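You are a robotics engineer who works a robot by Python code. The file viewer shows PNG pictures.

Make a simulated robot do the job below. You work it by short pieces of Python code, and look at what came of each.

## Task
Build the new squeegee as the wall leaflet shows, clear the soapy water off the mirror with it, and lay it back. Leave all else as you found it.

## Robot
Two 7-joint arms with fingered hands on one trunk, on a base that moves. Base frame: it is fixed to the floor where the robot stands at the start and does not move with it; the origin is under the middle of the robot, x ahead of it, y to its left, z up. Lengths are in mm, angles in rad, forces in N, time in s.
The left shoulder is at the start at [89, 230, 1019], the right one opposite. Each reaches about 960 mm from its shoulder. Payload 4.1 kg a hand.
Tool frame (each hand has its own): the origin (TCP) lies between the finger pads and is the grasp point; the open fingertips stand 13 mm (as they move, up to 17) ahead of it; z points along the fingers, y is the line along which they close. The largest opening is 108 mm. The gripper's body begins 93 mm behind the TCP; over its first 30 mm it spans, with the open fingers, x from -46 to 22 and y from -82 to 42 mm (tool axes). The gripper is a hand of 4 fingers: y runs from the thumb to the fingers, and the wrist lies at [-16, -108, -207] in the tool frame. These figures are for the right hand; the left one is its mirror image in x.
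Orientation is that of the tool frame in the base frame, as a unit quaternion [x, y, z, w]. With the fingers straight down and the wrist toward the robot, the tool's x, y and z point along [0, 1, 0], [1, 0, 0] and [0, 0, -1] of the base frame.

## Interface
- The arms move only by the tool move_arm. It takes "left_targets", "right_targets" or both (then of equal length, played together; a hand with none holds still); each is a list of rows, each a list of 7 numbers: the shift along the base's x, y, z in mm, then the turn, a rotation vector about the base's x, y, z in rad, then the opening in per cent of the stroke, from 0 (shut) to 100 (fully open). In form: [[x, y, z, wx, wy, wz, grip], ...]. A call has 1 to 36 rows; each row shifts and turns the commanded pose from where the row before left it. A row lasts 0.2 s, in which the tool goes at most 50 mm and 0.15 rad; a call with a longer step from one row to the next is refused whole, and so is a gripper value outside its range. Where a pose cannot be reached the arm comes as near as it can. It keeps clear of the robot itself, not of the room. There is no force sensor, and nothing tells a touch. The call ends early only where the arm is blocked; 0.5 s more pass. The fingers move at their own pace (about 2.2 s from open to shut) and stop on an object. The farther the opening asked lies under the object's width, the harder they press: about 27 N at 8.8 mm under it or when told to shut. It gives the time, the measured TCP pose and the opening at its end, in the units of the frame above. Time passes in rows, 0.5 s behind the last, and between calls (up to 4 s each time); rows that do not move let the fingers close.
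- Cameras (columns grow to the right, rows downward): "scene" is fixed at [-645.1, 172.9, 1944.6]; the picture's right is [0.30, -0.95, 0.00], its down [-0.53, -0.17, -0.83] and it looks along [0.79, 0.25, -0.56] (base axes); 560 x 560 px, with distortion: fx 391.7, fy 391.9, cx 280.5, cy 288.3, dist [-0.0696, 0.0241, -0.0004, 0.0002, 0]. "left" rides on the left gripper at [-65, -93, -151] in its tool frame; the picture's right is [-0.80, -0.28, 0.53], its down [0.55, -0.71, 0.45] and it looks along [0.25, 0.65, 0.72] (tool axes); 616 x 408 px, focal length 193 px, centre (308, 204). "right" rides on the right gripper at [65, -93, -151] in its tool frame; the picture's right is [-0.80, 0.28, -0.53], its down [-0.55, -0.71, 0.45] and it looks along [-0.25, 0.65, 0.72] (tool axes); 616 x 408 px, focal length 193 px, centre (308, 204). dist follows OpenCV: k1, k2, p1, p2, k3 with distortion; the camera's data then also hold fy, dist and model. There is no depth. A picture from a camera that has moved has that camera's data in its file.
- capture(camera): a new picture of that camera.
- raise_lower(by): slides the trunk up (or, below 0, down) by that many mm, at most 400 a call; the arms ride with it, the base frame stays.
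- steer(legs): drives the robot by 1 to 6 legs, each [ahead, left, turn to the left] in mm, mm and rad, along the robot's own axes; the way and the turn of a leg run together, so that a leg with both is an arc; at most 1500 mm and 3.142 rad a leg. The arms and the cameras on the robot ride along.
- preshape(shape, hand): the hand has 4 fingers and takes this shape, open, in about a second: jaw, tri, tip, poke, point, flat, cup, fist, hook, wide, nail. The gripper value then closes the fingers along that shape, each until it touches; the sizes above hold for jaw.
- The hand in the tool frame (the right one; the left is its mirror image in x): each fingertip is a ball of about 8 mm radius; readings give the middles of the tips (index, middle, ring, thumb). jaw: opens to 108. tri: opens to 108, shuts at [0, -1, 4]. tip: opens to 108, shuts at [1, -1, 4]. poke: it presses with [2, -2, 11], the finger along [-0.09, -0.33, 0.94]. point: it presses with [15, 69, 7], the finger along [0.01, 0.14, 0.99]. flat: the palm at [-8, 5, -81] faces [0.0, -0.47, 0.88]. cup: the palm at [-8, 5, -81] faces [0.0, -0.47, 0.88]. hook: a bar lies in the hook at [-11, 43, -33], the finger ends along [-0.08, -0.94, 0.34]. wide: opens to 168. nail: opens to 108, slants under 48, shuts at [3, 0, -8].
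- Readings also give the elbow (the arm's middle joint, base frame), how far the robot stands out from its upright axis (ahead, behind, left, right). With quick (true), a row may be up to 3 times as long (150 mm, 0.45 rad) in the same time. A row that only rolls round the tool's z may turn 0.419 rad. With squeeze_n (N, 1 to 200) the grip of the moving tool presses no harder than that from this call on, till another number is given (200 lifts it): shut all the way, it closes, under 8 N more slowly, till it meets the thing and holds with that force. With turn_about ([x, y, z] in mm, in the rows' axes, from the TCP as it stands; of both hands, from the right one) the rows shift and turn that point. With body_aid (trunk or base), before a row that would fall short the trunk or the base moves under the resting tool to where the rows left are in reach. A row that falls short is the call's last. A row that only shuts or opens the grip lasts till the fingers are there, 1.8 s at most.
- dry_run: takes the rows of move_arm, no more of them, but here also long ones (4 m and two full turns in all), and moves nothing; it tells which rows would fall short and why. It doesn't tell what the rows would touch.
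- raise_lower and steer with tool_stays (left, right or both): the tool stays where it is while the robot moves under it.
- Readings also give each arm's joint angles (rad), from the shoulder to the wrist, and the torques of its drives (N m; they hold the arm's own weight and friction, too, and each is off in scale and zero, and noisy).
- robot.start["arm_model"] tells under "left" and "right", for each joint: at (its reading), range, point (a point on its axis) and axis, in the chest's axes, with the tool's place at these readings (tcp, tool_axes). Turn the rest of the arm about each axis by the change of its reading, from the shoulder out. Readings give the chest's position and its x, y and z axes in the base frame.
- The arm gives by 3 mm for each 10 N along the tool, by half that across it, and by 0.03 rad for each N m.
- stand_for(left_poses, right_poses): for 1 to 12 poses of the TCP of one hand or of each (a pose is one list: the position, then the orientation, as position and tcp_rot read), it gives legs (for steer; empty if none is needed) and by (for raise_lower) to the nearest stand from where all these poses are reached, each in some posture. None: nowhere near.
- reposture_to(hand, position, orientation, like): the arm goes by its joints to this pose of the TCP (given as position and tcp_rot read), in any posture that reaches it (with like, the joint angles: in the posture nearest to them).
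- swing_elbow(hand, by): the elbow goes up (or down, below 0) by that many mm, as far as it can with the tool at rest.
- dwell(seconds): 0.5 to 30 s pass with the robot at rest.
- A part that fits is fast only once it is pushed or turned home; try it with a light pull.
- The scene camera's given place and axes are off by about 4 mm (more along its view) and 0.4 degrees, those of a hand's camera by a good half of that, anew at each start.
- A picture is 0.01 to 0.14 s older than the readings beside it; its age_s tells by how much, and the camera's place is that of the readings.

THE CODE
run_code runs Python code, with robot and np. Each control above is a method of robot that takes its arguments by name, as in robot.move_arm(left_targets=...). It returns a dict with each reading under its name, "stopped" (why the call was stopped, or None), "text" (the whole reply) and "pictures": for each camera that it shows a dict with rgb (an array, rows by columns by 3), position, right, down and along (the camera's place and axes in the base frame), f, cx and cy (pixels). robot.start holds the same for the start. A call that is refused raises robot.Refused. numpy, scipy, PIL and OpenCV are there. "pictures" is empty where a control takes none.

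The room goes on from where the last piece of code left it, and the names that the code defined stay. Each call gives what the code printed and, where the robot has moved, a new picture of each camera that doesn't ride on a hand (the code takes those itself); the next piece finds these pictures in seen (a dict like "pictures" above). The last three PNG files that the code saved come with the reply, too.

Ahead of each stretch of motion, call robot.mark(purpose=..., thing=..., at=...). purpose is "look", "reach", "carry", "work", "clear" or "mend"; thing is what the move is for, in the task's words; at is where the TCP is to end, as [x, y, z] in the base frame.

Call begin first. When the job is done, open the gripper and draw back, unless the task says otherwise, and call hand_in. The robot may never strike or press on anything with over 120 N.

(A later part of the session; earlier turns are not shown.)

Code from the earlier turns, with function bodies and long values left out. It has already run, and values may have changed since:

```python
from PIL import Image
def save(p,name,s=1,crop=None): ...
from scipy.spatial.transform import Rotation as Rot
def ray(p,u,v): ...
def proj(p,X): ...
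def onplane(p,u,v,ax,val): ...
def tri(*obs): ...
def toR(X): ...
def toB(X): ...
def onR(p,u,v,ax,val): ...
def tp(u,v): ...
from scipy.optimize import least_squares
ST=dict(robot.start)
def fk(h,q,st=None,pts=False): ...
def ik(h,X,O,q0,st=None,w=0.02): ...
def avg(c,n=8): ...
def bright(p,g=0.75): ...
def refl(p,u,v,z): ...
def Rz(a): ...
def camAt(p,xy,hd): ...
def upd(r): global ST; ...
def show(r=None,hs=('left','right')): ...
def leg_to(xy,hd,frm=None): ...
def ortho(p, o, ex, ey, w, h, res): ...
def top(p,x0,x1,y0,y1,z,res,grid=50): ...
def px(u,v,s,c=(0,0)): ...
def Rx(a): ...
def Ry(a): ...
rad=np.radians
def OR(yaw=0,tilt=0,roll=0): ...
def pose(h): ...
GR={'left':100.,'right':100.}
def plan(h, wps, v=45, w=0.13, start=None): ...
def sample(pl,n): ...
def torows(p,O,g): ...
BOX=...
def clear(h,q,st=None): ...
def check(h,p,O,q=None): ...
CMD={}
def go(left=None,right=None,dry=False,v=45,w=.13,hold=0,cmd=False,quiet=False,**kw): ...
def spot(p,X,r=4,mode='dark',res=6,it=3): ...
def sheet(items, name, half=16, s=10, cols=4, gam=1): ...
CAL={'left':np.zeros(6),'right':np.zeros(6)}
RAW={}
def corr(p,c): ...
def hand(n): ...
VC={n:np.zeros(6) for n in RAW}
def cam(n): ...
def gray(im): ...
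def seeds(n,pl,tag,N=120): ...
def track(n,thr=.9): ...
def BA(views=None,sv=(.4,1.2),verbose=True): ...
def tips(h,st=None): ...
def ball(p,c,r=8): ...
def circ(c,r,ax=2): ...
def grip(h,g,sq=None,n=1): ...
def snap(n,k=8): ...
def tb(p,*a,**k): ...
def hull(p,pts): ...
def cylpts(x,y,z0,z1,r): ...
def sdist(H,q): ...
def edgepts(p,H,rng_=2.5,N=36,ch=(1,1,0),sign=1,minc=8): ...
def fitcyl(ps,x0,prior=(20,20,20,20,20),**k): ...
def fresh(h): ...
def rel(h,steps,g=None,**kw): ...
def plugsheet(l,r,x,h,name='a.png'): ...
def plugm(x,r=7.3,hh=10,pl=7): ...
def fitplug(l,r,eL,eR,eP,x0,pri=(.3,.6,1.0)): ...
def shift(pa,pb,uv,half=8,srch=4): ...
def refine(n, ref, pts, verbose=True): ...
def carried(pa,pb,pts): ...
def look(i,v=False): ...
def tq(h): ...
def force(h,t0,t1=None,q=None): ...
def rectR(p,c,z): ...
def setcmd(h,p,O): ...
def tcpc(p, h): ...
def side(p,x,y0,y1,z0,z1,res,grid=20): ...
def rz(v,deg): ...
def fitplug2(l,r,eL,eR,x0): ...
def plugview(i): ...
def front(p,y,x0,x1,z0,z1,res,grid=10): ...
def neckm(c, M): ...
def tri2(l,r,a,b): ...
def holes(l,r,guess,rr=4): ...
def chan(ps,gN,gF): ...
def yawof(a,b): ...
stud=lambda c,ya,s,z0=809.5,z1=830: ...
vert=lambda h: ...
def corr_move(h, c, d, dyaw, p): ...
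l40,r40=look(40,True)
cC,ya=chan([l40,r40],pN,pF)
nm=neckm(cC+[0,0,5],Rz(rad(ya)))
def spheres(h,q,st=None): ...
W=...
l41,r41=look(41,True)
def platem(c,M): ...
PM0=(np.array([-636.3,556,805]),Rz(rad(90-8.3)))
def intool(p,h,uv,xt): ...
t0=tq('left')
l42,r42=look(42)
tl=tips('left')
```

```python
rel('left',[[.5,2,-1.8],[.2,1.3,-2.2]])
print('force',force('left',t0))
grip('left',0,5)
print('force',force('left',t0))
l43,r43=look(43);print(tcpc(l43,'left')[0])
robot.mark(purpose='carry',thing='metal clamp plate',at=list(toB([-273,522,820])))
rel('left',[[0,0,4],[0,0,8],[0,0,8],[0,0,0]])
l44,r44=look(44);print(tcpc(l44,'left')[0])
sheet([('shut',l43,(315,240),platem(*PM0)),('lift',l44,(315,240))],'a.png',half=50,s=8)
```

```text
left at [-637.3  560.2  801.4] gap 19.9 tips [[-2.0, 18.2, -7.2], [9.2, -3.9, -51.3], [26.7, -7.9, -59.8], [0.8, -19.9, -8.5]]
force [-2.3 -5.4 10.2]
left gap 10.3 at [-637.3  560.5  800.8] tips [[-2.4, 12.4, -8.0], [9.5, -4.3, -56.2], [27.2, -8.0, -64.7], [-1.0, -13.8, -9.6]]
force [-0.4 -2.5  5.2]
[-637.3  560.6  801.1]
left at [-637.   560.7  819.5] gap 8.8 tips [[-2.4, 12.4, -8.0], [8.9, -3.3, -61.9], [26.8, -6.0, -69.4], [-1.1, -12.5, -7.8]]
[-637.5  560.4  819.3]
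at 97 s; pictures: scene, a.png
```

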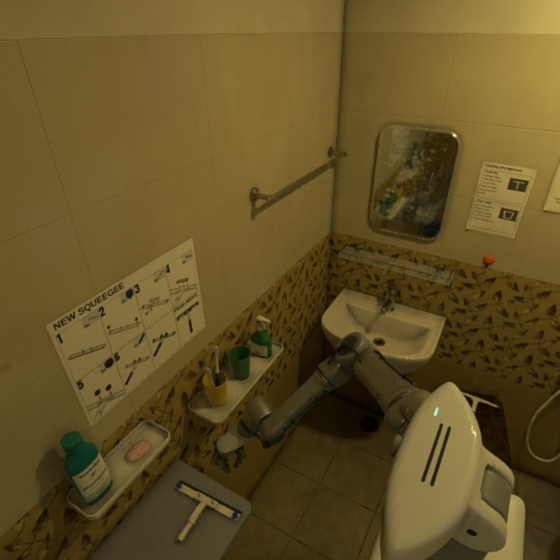

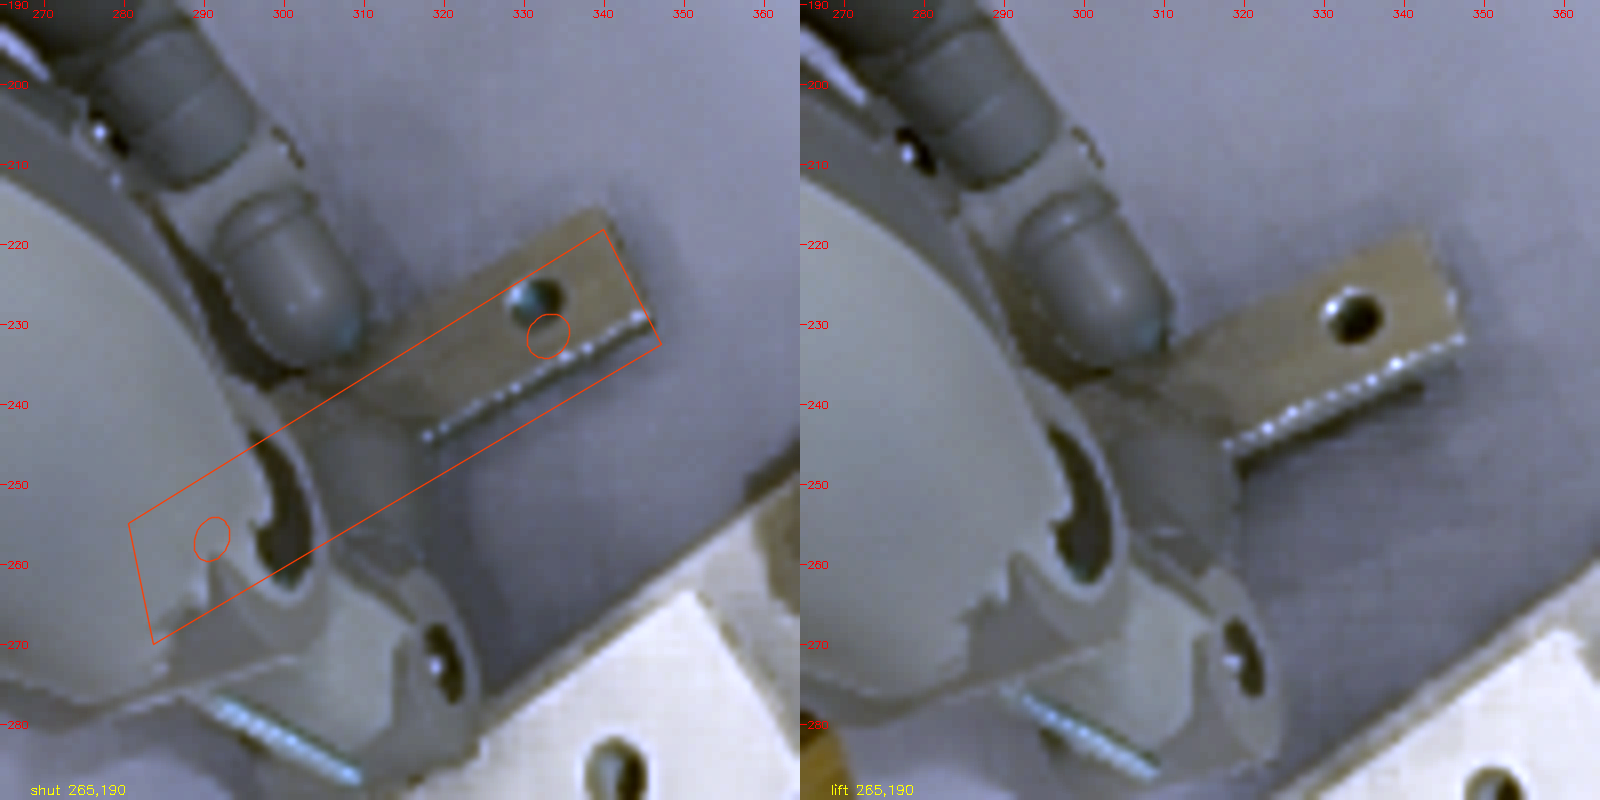

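```python
setcmd('left',*tcpc(l44,'left'))
W=[([-630,556,845],OR(-10),0,14),([-480,520,850],OR(-45),0,35),([-300,519,850],OR(-84),0,35),([-273,522.5,846],OR(-86.4),0,18),([-273,522.5,840],OR(-86.4),0,6)]
go(left=W,cmd=True,dry=True)
pl=plan('left',W,start=CMD['left']);p,O,g=sample(pl,16);q=check('left',p,O)
print([(n,c.round(),r) for c,r,n in spheres('left',q)])
print([(n,c.round(),r) for c,r,n in spheres('right',ST['right_joint angles'])][-4:])
```

```text
left model end q [1.29, 0.27, -1.65, 1.28, 1.63, -0.51, -0.37] err 0.0 elbow [-639.  367. 1205.] min clear (14, 'wrist', 'soap', [-273.0, 522.0, 840.0])
15 rows ['every row is in reach']
left model end q [1.29, 0.27, -1.65, 1.28, 1.64, -0.51, -0.37] err 0.0 elbow [-638.  367. 1206.] min clear (14, 'wrist', 'soap', [-273.0, 522.0, 840.0])
[('upper', array([-641.,  184., 1264.]), 65), ('upper', array([-638.,  367., 1206.]), 65), ('fore', array([-556.,  421., 1156.]), 46), ('fore', array([-490.,  435., 1125.]), 46), ('fore', array([-424.,  449., 1095.]), 46), ('fore', array([-356.,  463., 1063.]), 46), ('wrist', array([-382.,  532., 1047.]), 54), ('wrist7', array([-349.,  534., 1003.]), 45), ('cam', array([-362.,  452.,  991.]), 25), ('body', array([-314.,  533.,  960.]), 40), ('body', array([-269.,  536.,  930.]), 38), ('fing', array([-246.,  534.,  880.]), 28)]
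[('cam', array([-110.,  418.,  942.]), 25), ('body', array([-98., 511., 910.]), 40), ('body', array([-131.,  541.,  880.]), 38), ('fing', array([-151.,  554.,  830.]), 28)]
at 97 s; pictures: scene
```

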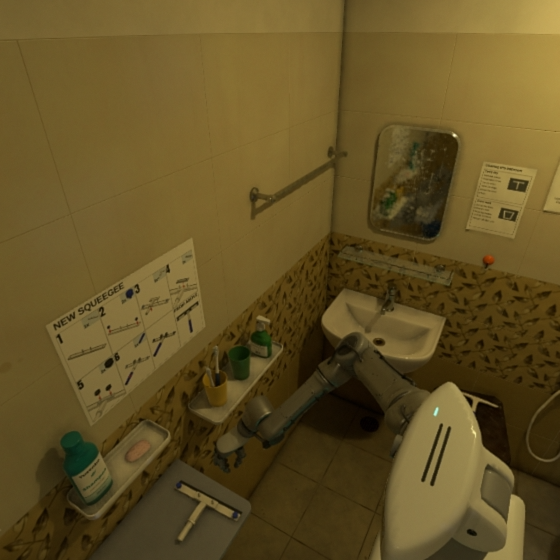

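```python
go(left=W,cmd=True,hold=1,w=.11)
l45,r45=look(45,True);print(tcpc(l45,'left')[0],ST['left_fingertips'])
sheet([('L',l45,cC+[0,0,22]),('R',r45,cC+[0,0,22])],'a.png',half=50,s=8)
```

```text
left at [-272.9  523.6  840.9] err [0.1 1.1 0.9] rot err deg [-0.1  0.1  0.1] gap 7.4 q [1.374, 0.276, -1.772, 1.314, 1.731, -0.41, -0.351] clear (17, 'wrist', 'soap')
["left joints allow a turn about the tool's z of: [0.698, 0.0]"]
L45 4 [ 0.1  0.5  2.  -1.7  1.4 -1.6] 0.08251940102276945
R45 66 [-1.6  0.3  0.4 -0.2 -0.2  0.2] 0.07503299036432054
[-272.4  523.8  840.2] [[-2.5, 12.2, -6.7], [8.9, -3.3, -61.9], [26.8, -6.0, -69.4], [-1.1, -12.5, -7.8]]
at 101 s; pictures: scene, a.png
```

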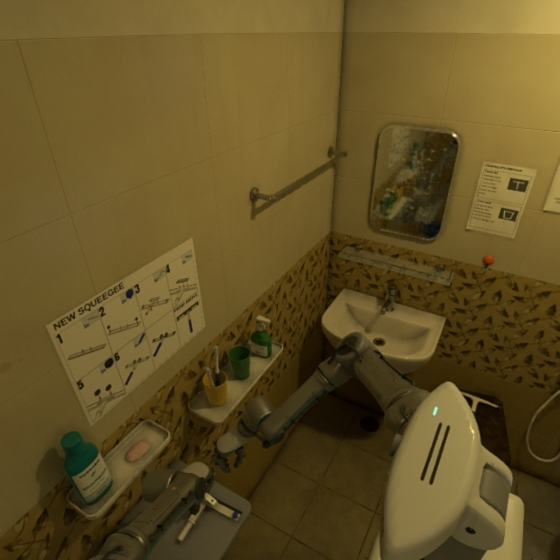

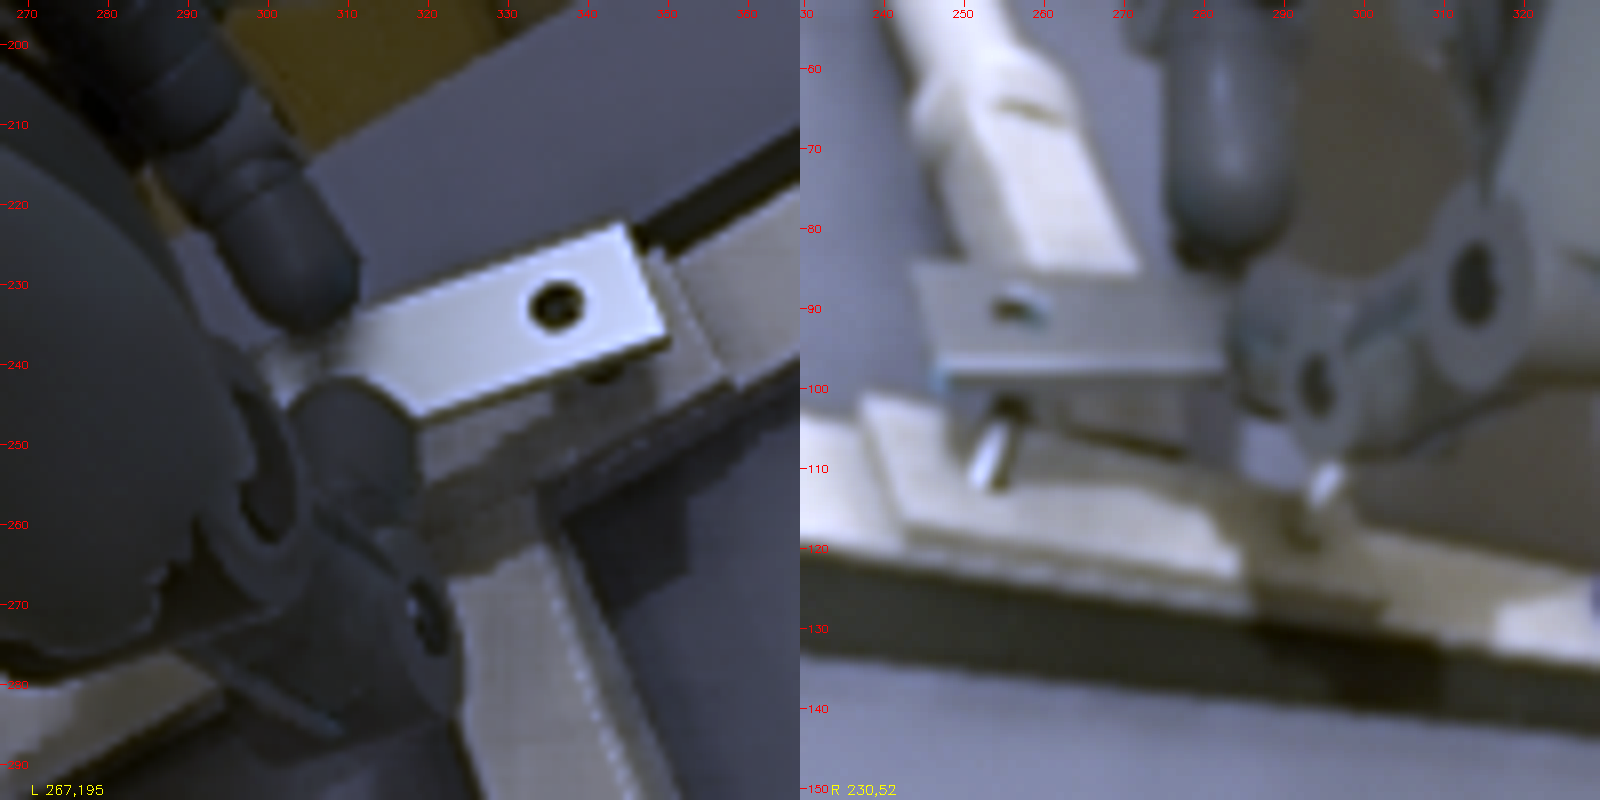

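```python
def fixview(n,obs,cyl=[]):
    # refine view n on known points (room point, uv) and known plugs
    c=VC[n].copy()
    for it in range(3):
        p=corr(RAW[n],CAL[hand(n)]+c);eds=[edgepts(p,hull(p,cylpts(*x))) for x in cyl]
        def f(c):
            p=corr(RAW[n],CAL[hand(n)]+c)
            return np.concatenate([(proj(p,toB(X))[0]-uv)/.4 for X,uv in obs]+[sdist(hull(p,cylpts(*x)),e)/.8 for x,e in zip(cyl,eds) if len(e)]+[c/([.8]*3+[2.5]*3)])
        c=least_squares(f,c,loss='soft_l1').x
    VC[n]=c;print(n,c);return cam(n)
pN=np.array([-266.9,423.4,809.5]);pF=np.array([-279.3,620.7,809.5])
print(fitcyl([l45],[*pN[:2],809.7,818.3,7.5],prior=(20,20,.01,.01,.01))[0],fitcyl([r45],[*pN[:2],809.7,818.3,7.5],prior=(20,20,.01,.01,.01))[0])
l45=fixview('L45',[],[[*pN[:2],809.7,818.3,7.5]])
def linedist(p,A,B,uv):
    a,b=proj(p,toB([A,B]));e=(b-a)/np.linalg.norm(b-a);return (np.array(uv)-a)@[e[1],-e[0]]
def PMx(x): return x[:3],Rz(rad(x[3]))@Rx(rad(x[4]))@Ry(rad(x[5]))
def fitplate(obs,x0):
    def f(x):
        c,M=PMx(x);T=lambda v:M@np.array(v,float)+c;o=[]
        for p,kind,uv in obs:
            if kind=='h': o+=list((proj(p,toB(T([0,-24,0])))[0]-uv)/.25)
            elif kind=='H': o+=list((proj(p,toB(T([0,24,0])))[0]-uv)/.25)
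            elif kind in('c+','c-'): o+=list((proj(p,toB(T([x[6]*(1 if kind=='c+' else -1),-x[7],0])))[0]-uv)/.4)
            else: s=x[6]*(1 if kind=='e+' else -1);o.append(linedist(p,T([s,-30,0]),T([s,30,0]),uv)/.35)
        return np.r_[o,(x[6]-7.8)/.5,(x[7]-34.7)/.6]
    s=least_squares(f,np.r_[x0,7.8,34.7]);print('plate',s.x,'rms',np.sqrt(np.mean(s.fun**2)).round(2),'sd',np.sqrt(np.diag(np.linalg.inv(s.jac.T@s.jac))));return s.x
xp=fitplate([(l45,'h',(336,232.7)),(r45,'h',(257,89.8)),(l45,'c+',(344.7,222)),(l45,'c-',(350.2,236.5)),(r45,'c-',(243.3,84.2)),(r45,'c+',(246.7,96.8)),
 (l45,'e+',(312,233)),(l45,'e-',(319,246.5)),(r45,'e+',(282,96.7)),(r45,'e-',(274,85.8))],[-273,523,845,3,10,0])
c,M=PMx(xp);print('holes',M@[0,-24,0]+c,M@[0,24,0]+c,'studs',cC+rz([0,-24,20.5],ya),cC+rz([0,24,20.5],ya))
sheet([('L',l45,cC+[0,0,22],platem(c,M)+stud(cC,ya,-1,814.5)+nm[:1]),('R',r45,cC+[0,0,22],platem(c,M)+stud(cC,ya,-1,814.5)+stud(cC,ya,1,814.5))],'a.png',half=50,s=8)
```

```text
[-267.1  425.6  809.7  818.3    7.5] [-267.2  423.4  809.7  818.3    7.5]
L45 [ 1.  -0.4 -0.   0.7  1.3 -0.4]
plate [-272.5  519.1  843.3   -1.5   17.7   -1.1    7.9   34.8] rms 0.92 sd [0.2 0.2 0.2 0.5 0.6 1.2 0.1 0.2]
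holes [-273.2  496.2  836. ] [-271.9  541.9  850.6] studs [-271.6  498.1  830. ] [-274.6  546.   830. ]
at 101 s; pictures: a.png
```

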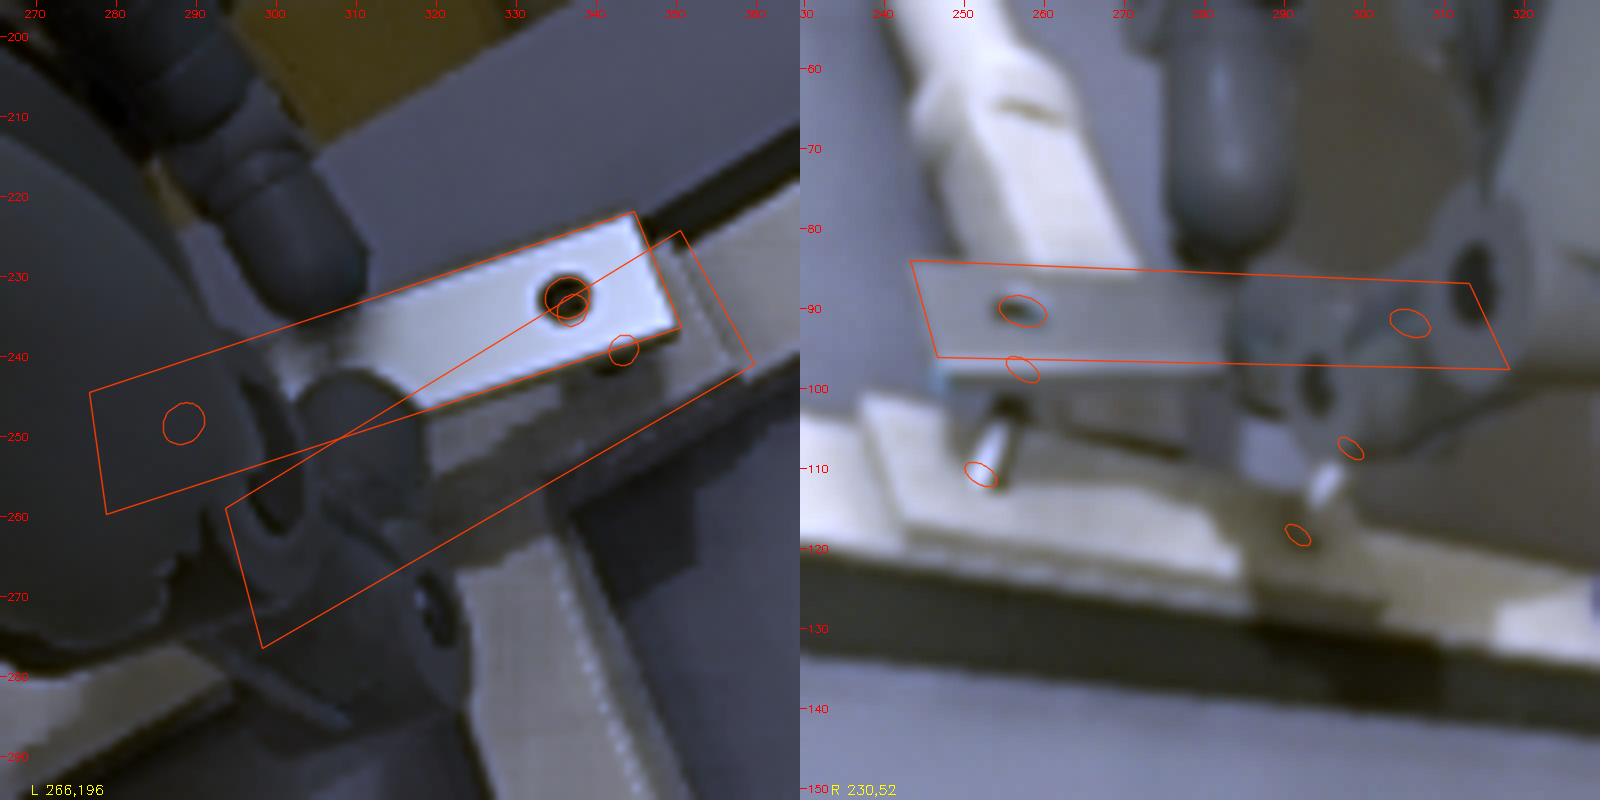

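```python
robot.mark(purpose='work',thing='metal clamp plate onto the studs',at=list(toB([-273,520.5,830])))
t0=tq('left')
rel('left',[[0,-3,1.5,0,0,rad(5)],[0,0,-3],[0,0,-3.5],[0,0,-3],[0,0,-2],[0,0,0]])
print('force',force('left',t0))
def look2(i):
    snap(f'L{i}');snap(f'R{i}');r=refine(f'R{i}',0,0,False);VC[f'L{i}']=np.zeros(6);return cam(f'L{i}'),r
l46,r46=look2(46);cC,ya=chan([r46],pN,pF);print(fitcyl([l46],[*pN[:2],809.7,818.3,7.5],prior=(20,20,.01,.01,.01))[0])
sheet([('L',l46,cC+[0,0,18]),('R',r46,cC+[0,0,18])],'a.png',half=50,s=8)
```

```text
left at [-272.5  520.1  831.7] gap 7.5 tips [[-3.2, 12.1, -8.1], [8.9, -3.3, -61.9], [26.8, -6.0, -69.4], [-1.1, -12.5, -7.8]]
force [ 0.2 -0.3  1.4]
 channel [-273.4  522.3  809.5] yaw 3.6 len 198.1 [array([-267.1,  423.4,  809.5]), array([-279.6,  621.2,  809.5])]
[-267.3  425.2  809.7  818.3    7.5]
at 103 s; pictures: scene, a.png
```

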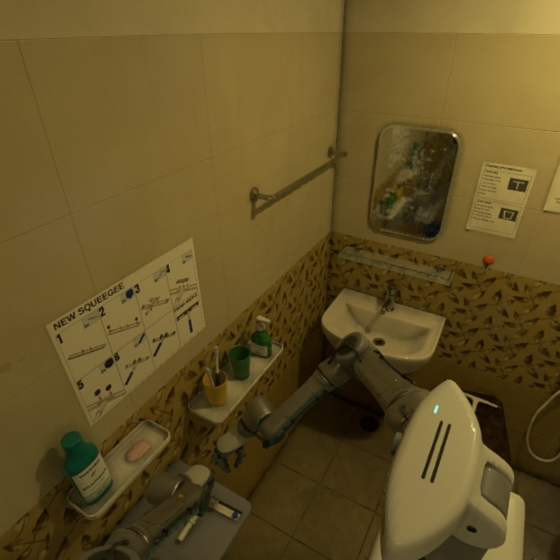

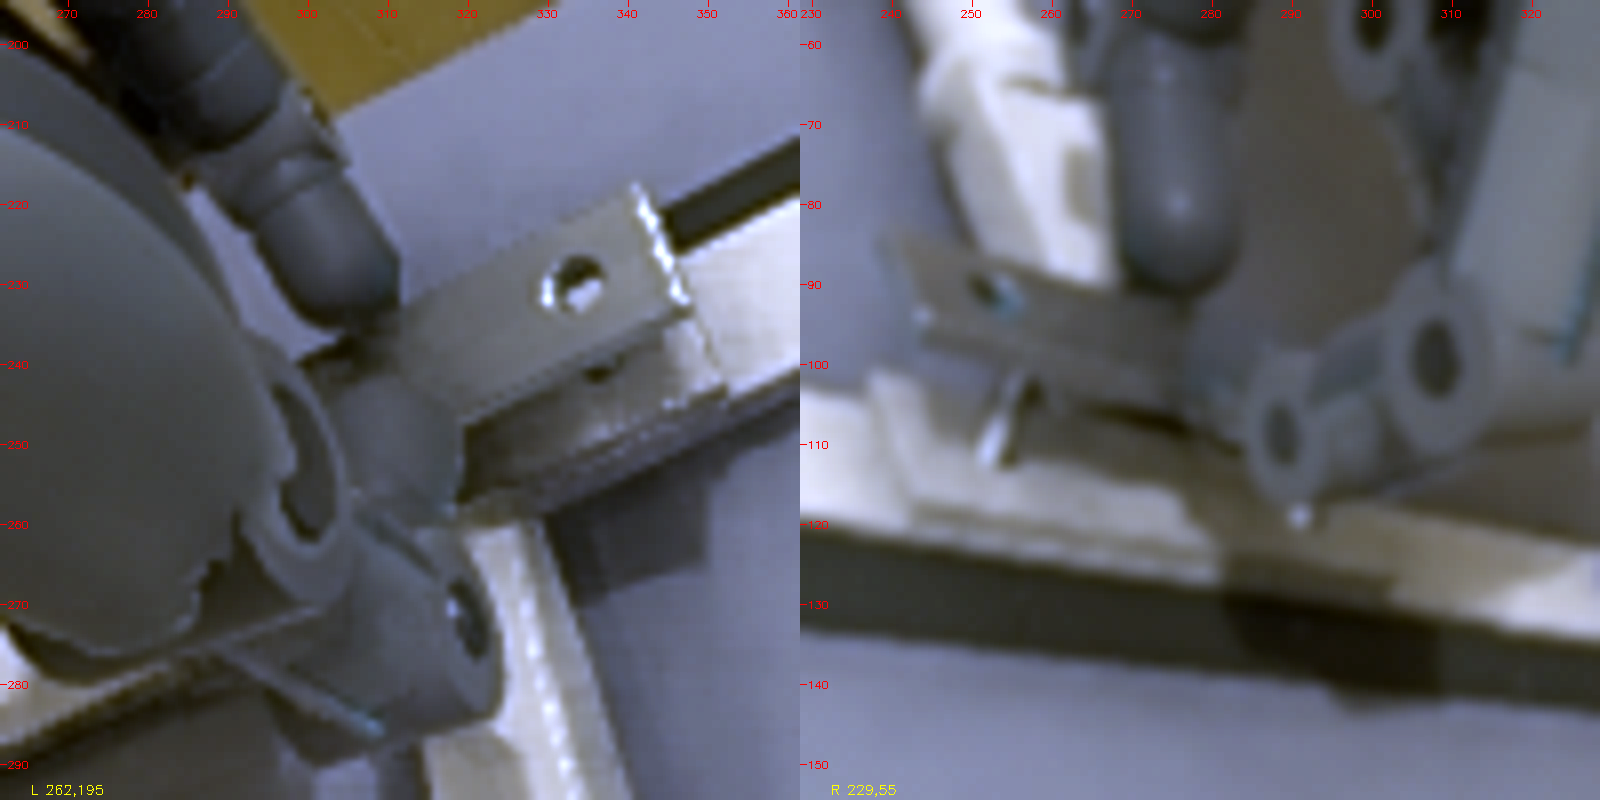

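```python
def fixview(n,obs,cyl=[],lines=[],pr=2.):
    c=VC[n].copy()
    for it in range(3):
        p=corr(RAW[n],CAL[hand(n)]+c);eds=[edgepts(p,hull(p,cylpts(*x))) for x in cyl]
        def f(c):
            p=corr(RAW[n],CAL[hand(n)]+c)
            return np.concatenate([(proj(p,toB(X))[0]-uv)/.5 for X,uv in obs]+[sdist(hull(p,cylpts(*x)),e)/.8 for x,e in zip(cyl,eds) if len(e)]+[[linedist(p,A,B,uv)/.4 for A,B,uv in lines],c/([pr]*3+[2.5]*3)])
        s=least_squares(f,c,loss='soft_l1');c=s.x
    VC[n]=c;print(n,c,np.sqrt(np.mean(s.fun**2)).round(2));return cam(n)
CH=lambda v:cC+rz(v,ya)
l46=fixview('L46',[],[[-267.1,423.4,809.7,818.3,7.5]])
Image.fromarray(np.hstack([tb(l46,-300,-245,405,560,814.3,7,10),tb(l40,-300,-245,405,560,814.3,7,10),tb(l46,-300,-245,405,560,834,7,10),tb(r46,-300,-245,405,560,834,7,10)])).save('b.png')
xp=fitplate([(l46,'h',(333.3,230)),(r46,'h',(253,91.2)),(l46,'c+',(340.8,217.3)),(l46,'c-',(346.8,232.3)),(r46,'c-',(239.8,82.8)),(r46,'c+',(243.5,94.3)),
 (l46,'e+',(313,232.7)),(l46,'e-',(320,246)),(r46,'e+',(274,100)),(r46,'e-',(266,89.7))],[-273,517,834,3,0,0])
c,M=PMx(xp);print('holes',M@[0,-24,0]+c,M@[0,24,0]+c,'studs',CH([0,-24,20.5]),CH([0,24,20.5]))
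sheet([('L',l46,cC+[0,0,18],platem(c,M)+stud(cC,ya,-1,814.5)),('R',r46,cC+[0,0,18],platem(c,M)+stud(cC,ya,-1,814.5)+stud(cC,ya,1,814.5))],'a.png',half=50,s=8)
```

```text
L46 [ 1.9 -0.9  0.3  0.2  0.4 -0.1] 0.64
plate [-274.2  516.3  835.2    4.3    1.3   -4.7    7.5   34.6] rms 0.88 sd [0.2 0.2 0.3 0.6 0.7 1.2 0.1 0.2]
holes [-272.4  492.3  834.6] [-276.   540.2  835.7] studs [-271.9  498.4  830. ] [-274.9  546.3  830. ]
at 103 s; pictures: b.png, a.png
```

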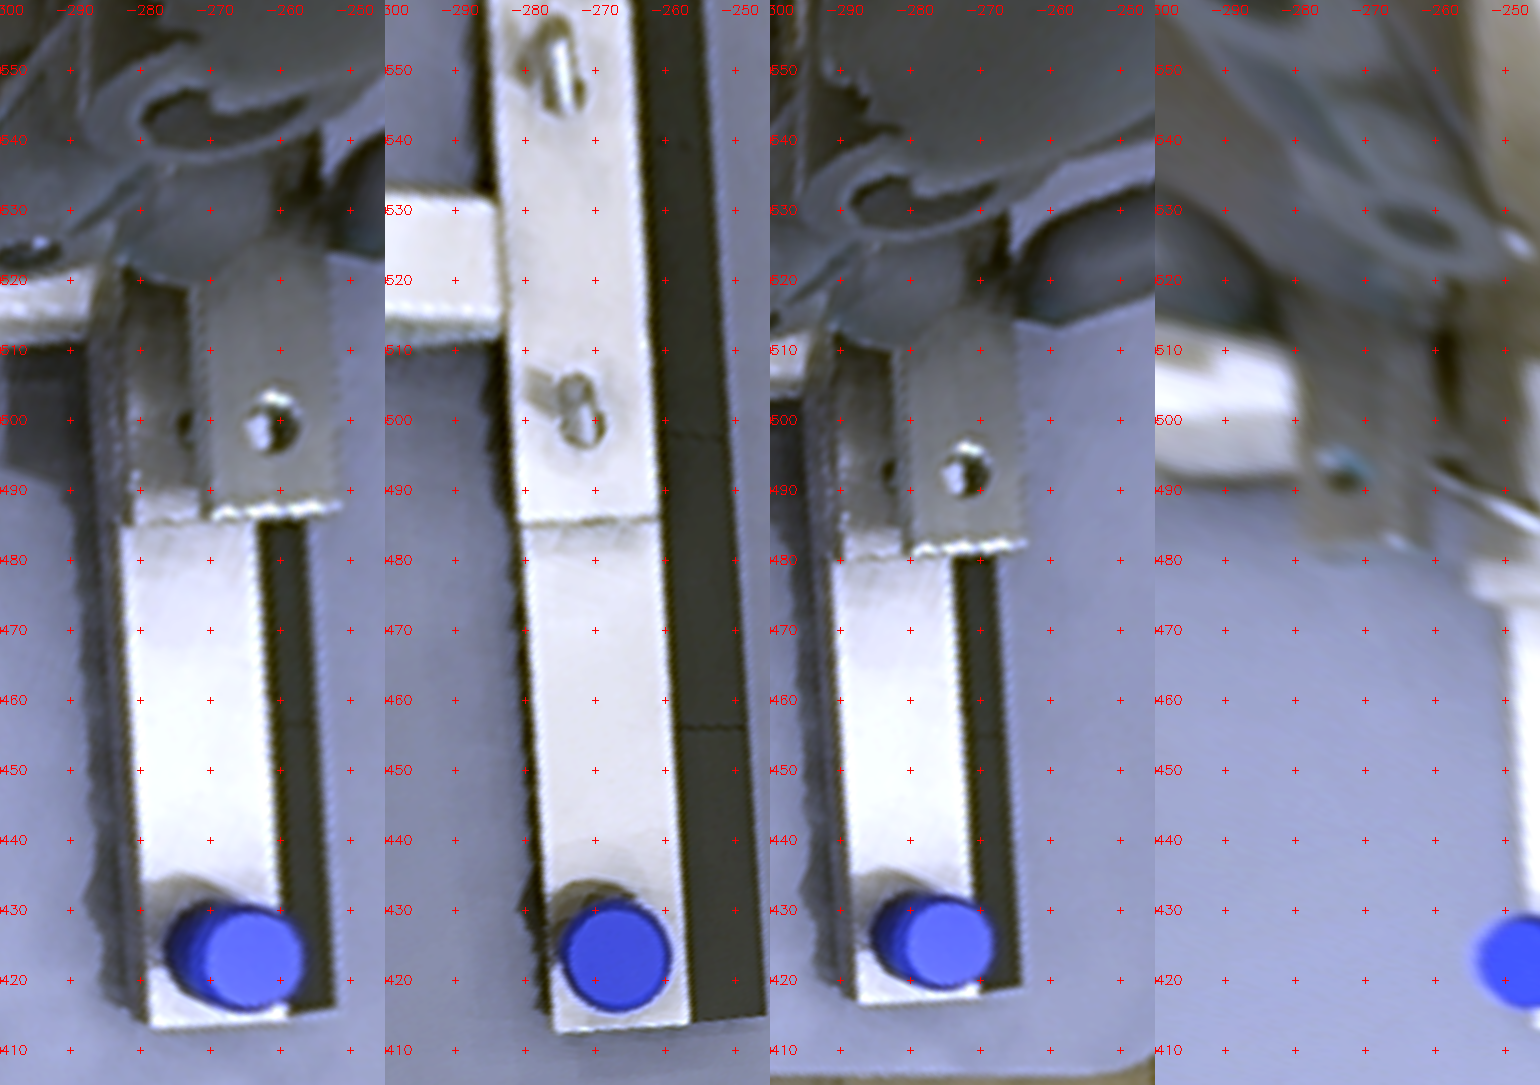

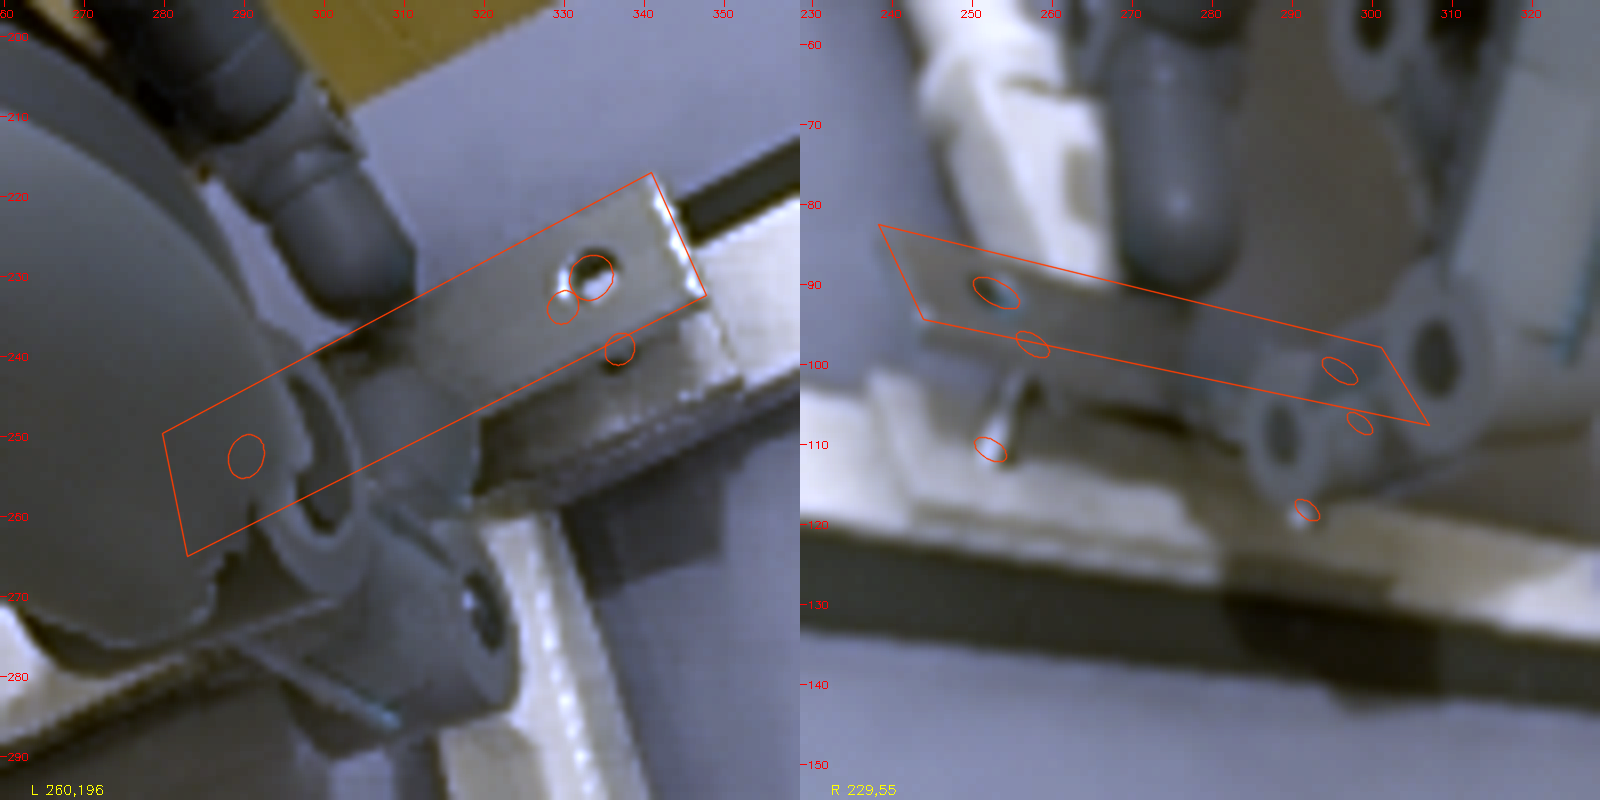

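```python
rel('left',[[.2,2.5,1.4,0,0,rad(-.5)],[.3,3.5,0],[0,0,-.6],[0,0,-2],[0,0,-2.5],[0,0,-3],[0,0,0]])
print('force',force('left',t0))
l47,r47=look2(47);cC,ya=chan([r47],pN,pF)
sheet([('L',l47,cC+[0,0,18]),('R',r47,cC+[0,0,18],stud(cC,ya,-1,814.5)+stud(cC,ya,1,814.5))],'a.png',half=50,s=8)
```

```text
left at [-272.7  525.2  823.4] gap 8.2 tips [[-3.2, 12.1, -8.1], [8.9, -3.3, -61.9], [26.8, -6.0, -69.4], [-1.1, -12.5, -7.8]]
force [ 0.1 -1.3 -0.1]
 channel [-273.4  522.4  809.5] yaw 3.59 len 198.3 [array([-267.2,  423.4,  809.5]), array([-279.6,  621.3,  809.5])]
at 105 s; pictures: scene, a.png
```

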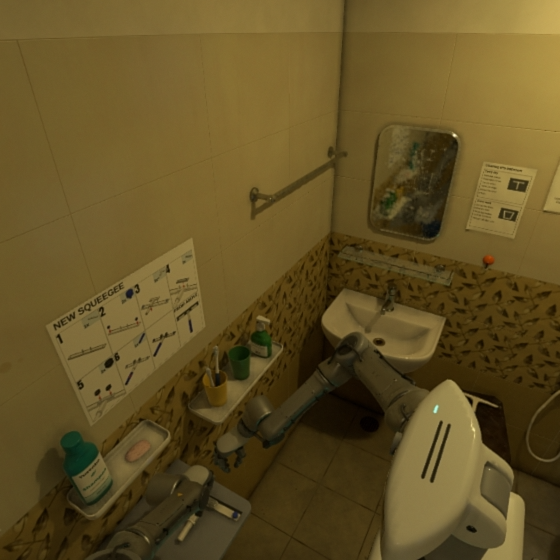

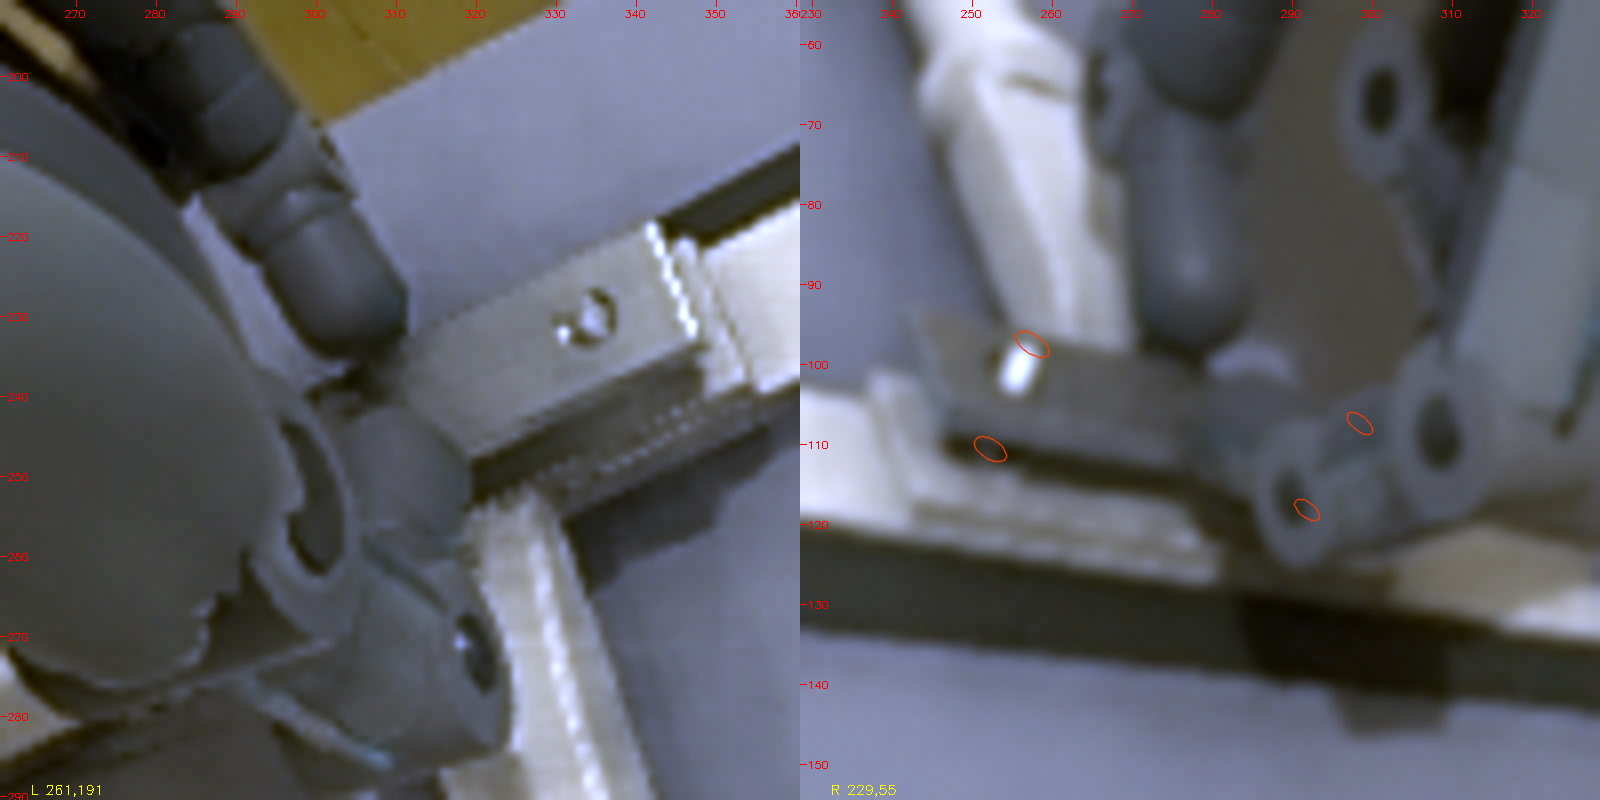

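```python
rel('left',[[0,0,-3],[0,0,-2.8]])
print('force',force('left',t0))
robot.mark(purpose='clear',thing='metal clamp plate',at=list(toB([-275,522,850])))
grip('left',19)
rel('left',[[0,0,8],[0,-1,12],[-3,-2,14]],24)
l48,r48=look2(48);cC,ya=chan([r48],pN,pF)
pm=platem(cC+[0,0,9],Rz(rad(ya)))
sheet([('L',l48,cC+[0,0,12],pm),('R',r48,cC+[0,0,12],pm)],'a.png',half=50,s=8)
```

```text
left at [-272.8  526.5  818. ] gap 8.6 tips [[-3.2, 12.1, -8.1], [8.9, -3.3, -61.9], [26.8, -6.0, -69.4], [-1.1, -12.5, -7.8]]
force [-0.4 -0.3  1.3]
left gap 21.8 at [-272.9  526.4  818. ] tips [[-1.7, 18.1, -7.8], [9.7, -4.7, -52.1], [27.2, -8.0, -59.7], [-0.4, -19.8, -9.0]]
left at [-273.4  521.6  851.2] gap 26.2 tips [[-2.5, 21.0, -8.4], [8.8, -4.4, -50.9], [27.2, -8.0, -59.7], [0.3, -20.5, -8.9]]
 channel [-273.4  522.3  809.5] yaw 3.6 len 198.3 [array([-267.2,  423.4,  809.5]), array([-279.6,  621.2,  809.5])]
at 109 s; pictures: scene, a.png
```

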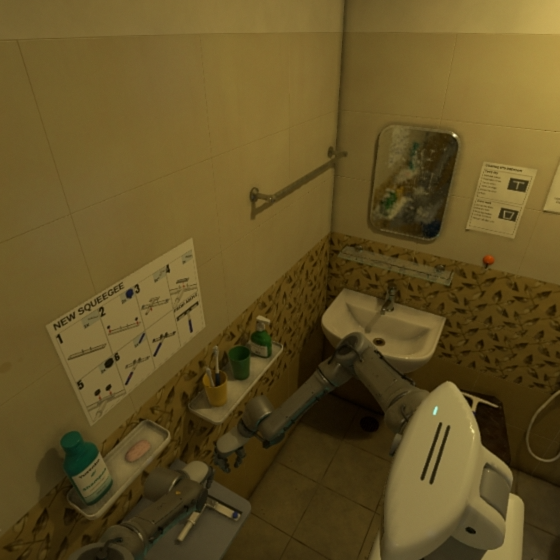

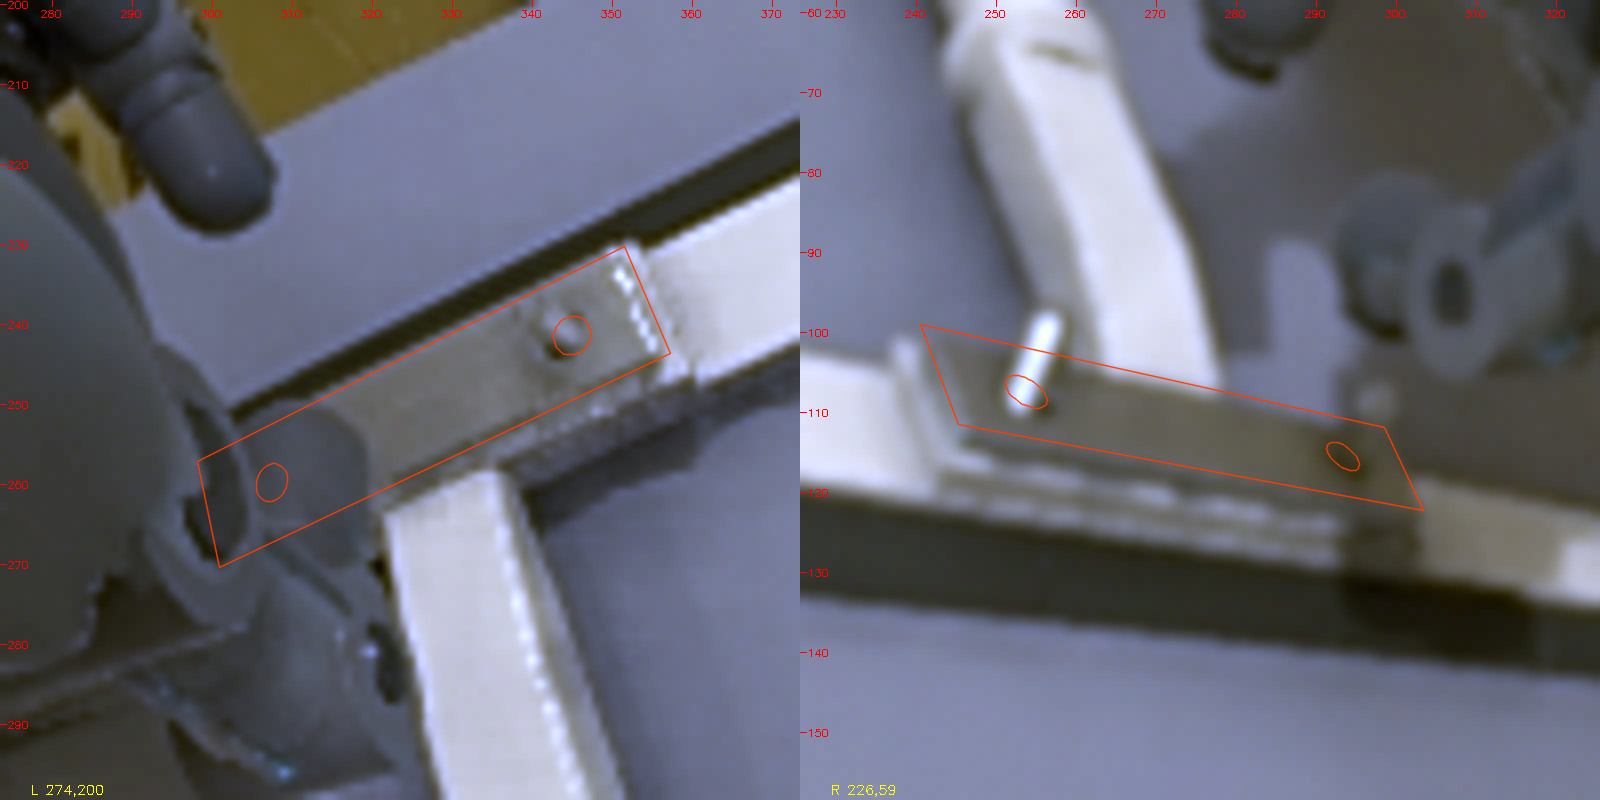

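```python
robot.mark(purpose='reach',thing='first black knob',at=list(toB([-550.5,506.5,818.7])))
setcmd('left',pose('left')[0],OR(-81.9))
W=[([-300,516,862],OR(-76,0),30,30),([-520,507,862],OR(-32,4),34),([-550.3,506.3,858],OR(-30,4),36,25)]
go(left=W,cmd=True,dry=True)
go(left=W,cmd=True)
r=upd(robot.preshape(shape='tri',hand='left'));GR['left']=100
l49,r49=look(49,True);print(tcpc(l49,'left'))
ps=[l49,cam('L8'),cam('L11'),cam('L33'),cam('L41'),cam('R5')]
for x0 in([-549.7,508.1,809.6,819.7,10.2],[-587.9,508.3,809.6,819.7,10.2]):
    print(fitcyl([l49,cam('L8'),cam('L11'),cam('L5'),cam('L41')],x0,rng_=2)[0],fitcyl([l49],x0,prior=(20,20,.01,.01,.01),rng_=2)[0])
K=[circ([-549.7,508.1,z],10.2) for z in(809.6,819.7)]
sheet([(str(i),p,[-560,508,812],K) for i,p in enumerate(ps)],'a.png',half=32,s=8,cols=3,gam=.6)
```

```text
left model end q [0.74, 0.9, -1.33, 1.91, 0.32, -0.77, 1.05] err 0.0 elbow [-898.  223. 1139.] min clear (24, 'wrist', 'soap', [-273.0, 522.0, 851.0])
9 rows ['every row is in reach']
left at [-550.4  506.9  859.9] err [-0.1  0.6  1.9] rot err deg [-0.3  0.1 -0.3] gap 38.2 q [0.808, 0.922, -1.426, 1.915, 0.288, -0.747, 1.133] clear (77, 'fing', 'table')
["left joints allow a turn about the tool's z of: [5.934, -2.094]"]
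L49 59 [ 0.5 -0.4 -0.2  0.4 -0.8  0.1] 0.11494950081603861
R49 85 [-2.3 -0.7 -0.6 -0.3  3.2 -0.2] 0.07138821092929959
(array([-551.2,  507. ,  858.3]), array([[-0.9,  0.5,  0. ],
       [ 0.5,  0.9,  0.1],
       [ 0. ,  0.1, -1. ]]))
[-549.6  507.6  810.1  819.9   10.6] [-549.4  507.6  809.6  819.7   10.2]
[-587.6  507.9  810.1  819.9   10.6] [-587.   507.8  809.6  819.7   10.2]
at 113 s; pictures: scene, a.png
```

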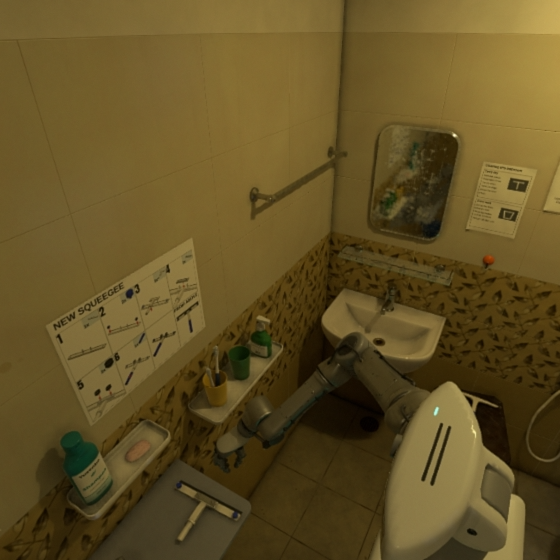

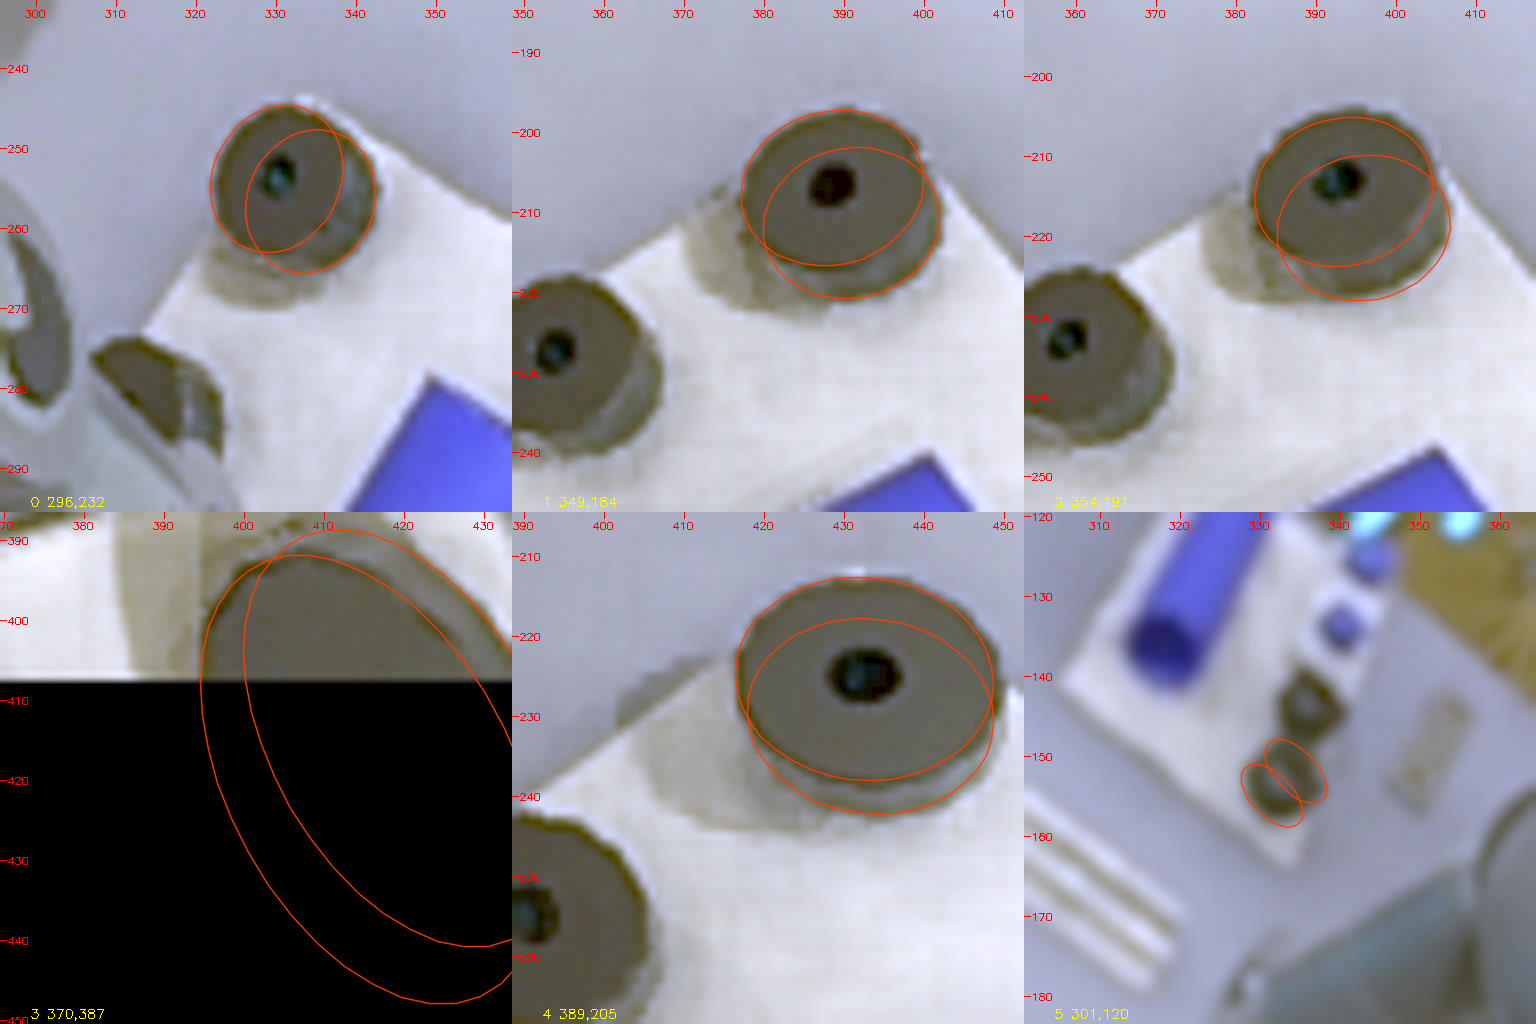

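```python
d=np.array([-549.9,505.6,818.8])-tcpc(l49,'left')[0];print(d)
rel('left',[[d[0]/7,d[1]/7,-2.5]]*7+[[0,0,-7],[0,0,-7],[0,0,-5],[0,0,d[2]+36.5],[0,0,0]],26)
l50,r50=look(50);tl=tips('left');print(tcpc(l50,'left')[0],tl)
K=[circ([-549.4,507.6,z],10.5) for z in(810,820)]
sheet([('L',l50,[-549.4,507.6,815],K+[ball(l50,c,7.5) for c in tl[[0,1,3]]])],'a.png',half=36,s=10,gam=.7)
```

```text
[  1.3  -1.4 -39.5]
left at [-550.   505.   818.3] gap 27.3 tips [[-8.8, 22.3, 3.3], [10.5, 21.1, 3.3], [26.8, -8.3, -59.0], [1.1, -21.6, 3.2]]
[-550.1  505.5  819.6] [[-531.2  520.2  816.5]
 [-548.6  528.7  816.4]
 [-579.3  507.8  876.6]
 [-561.6  487.1  813.7]]
at 116 s; pictures: scene, a.png
```

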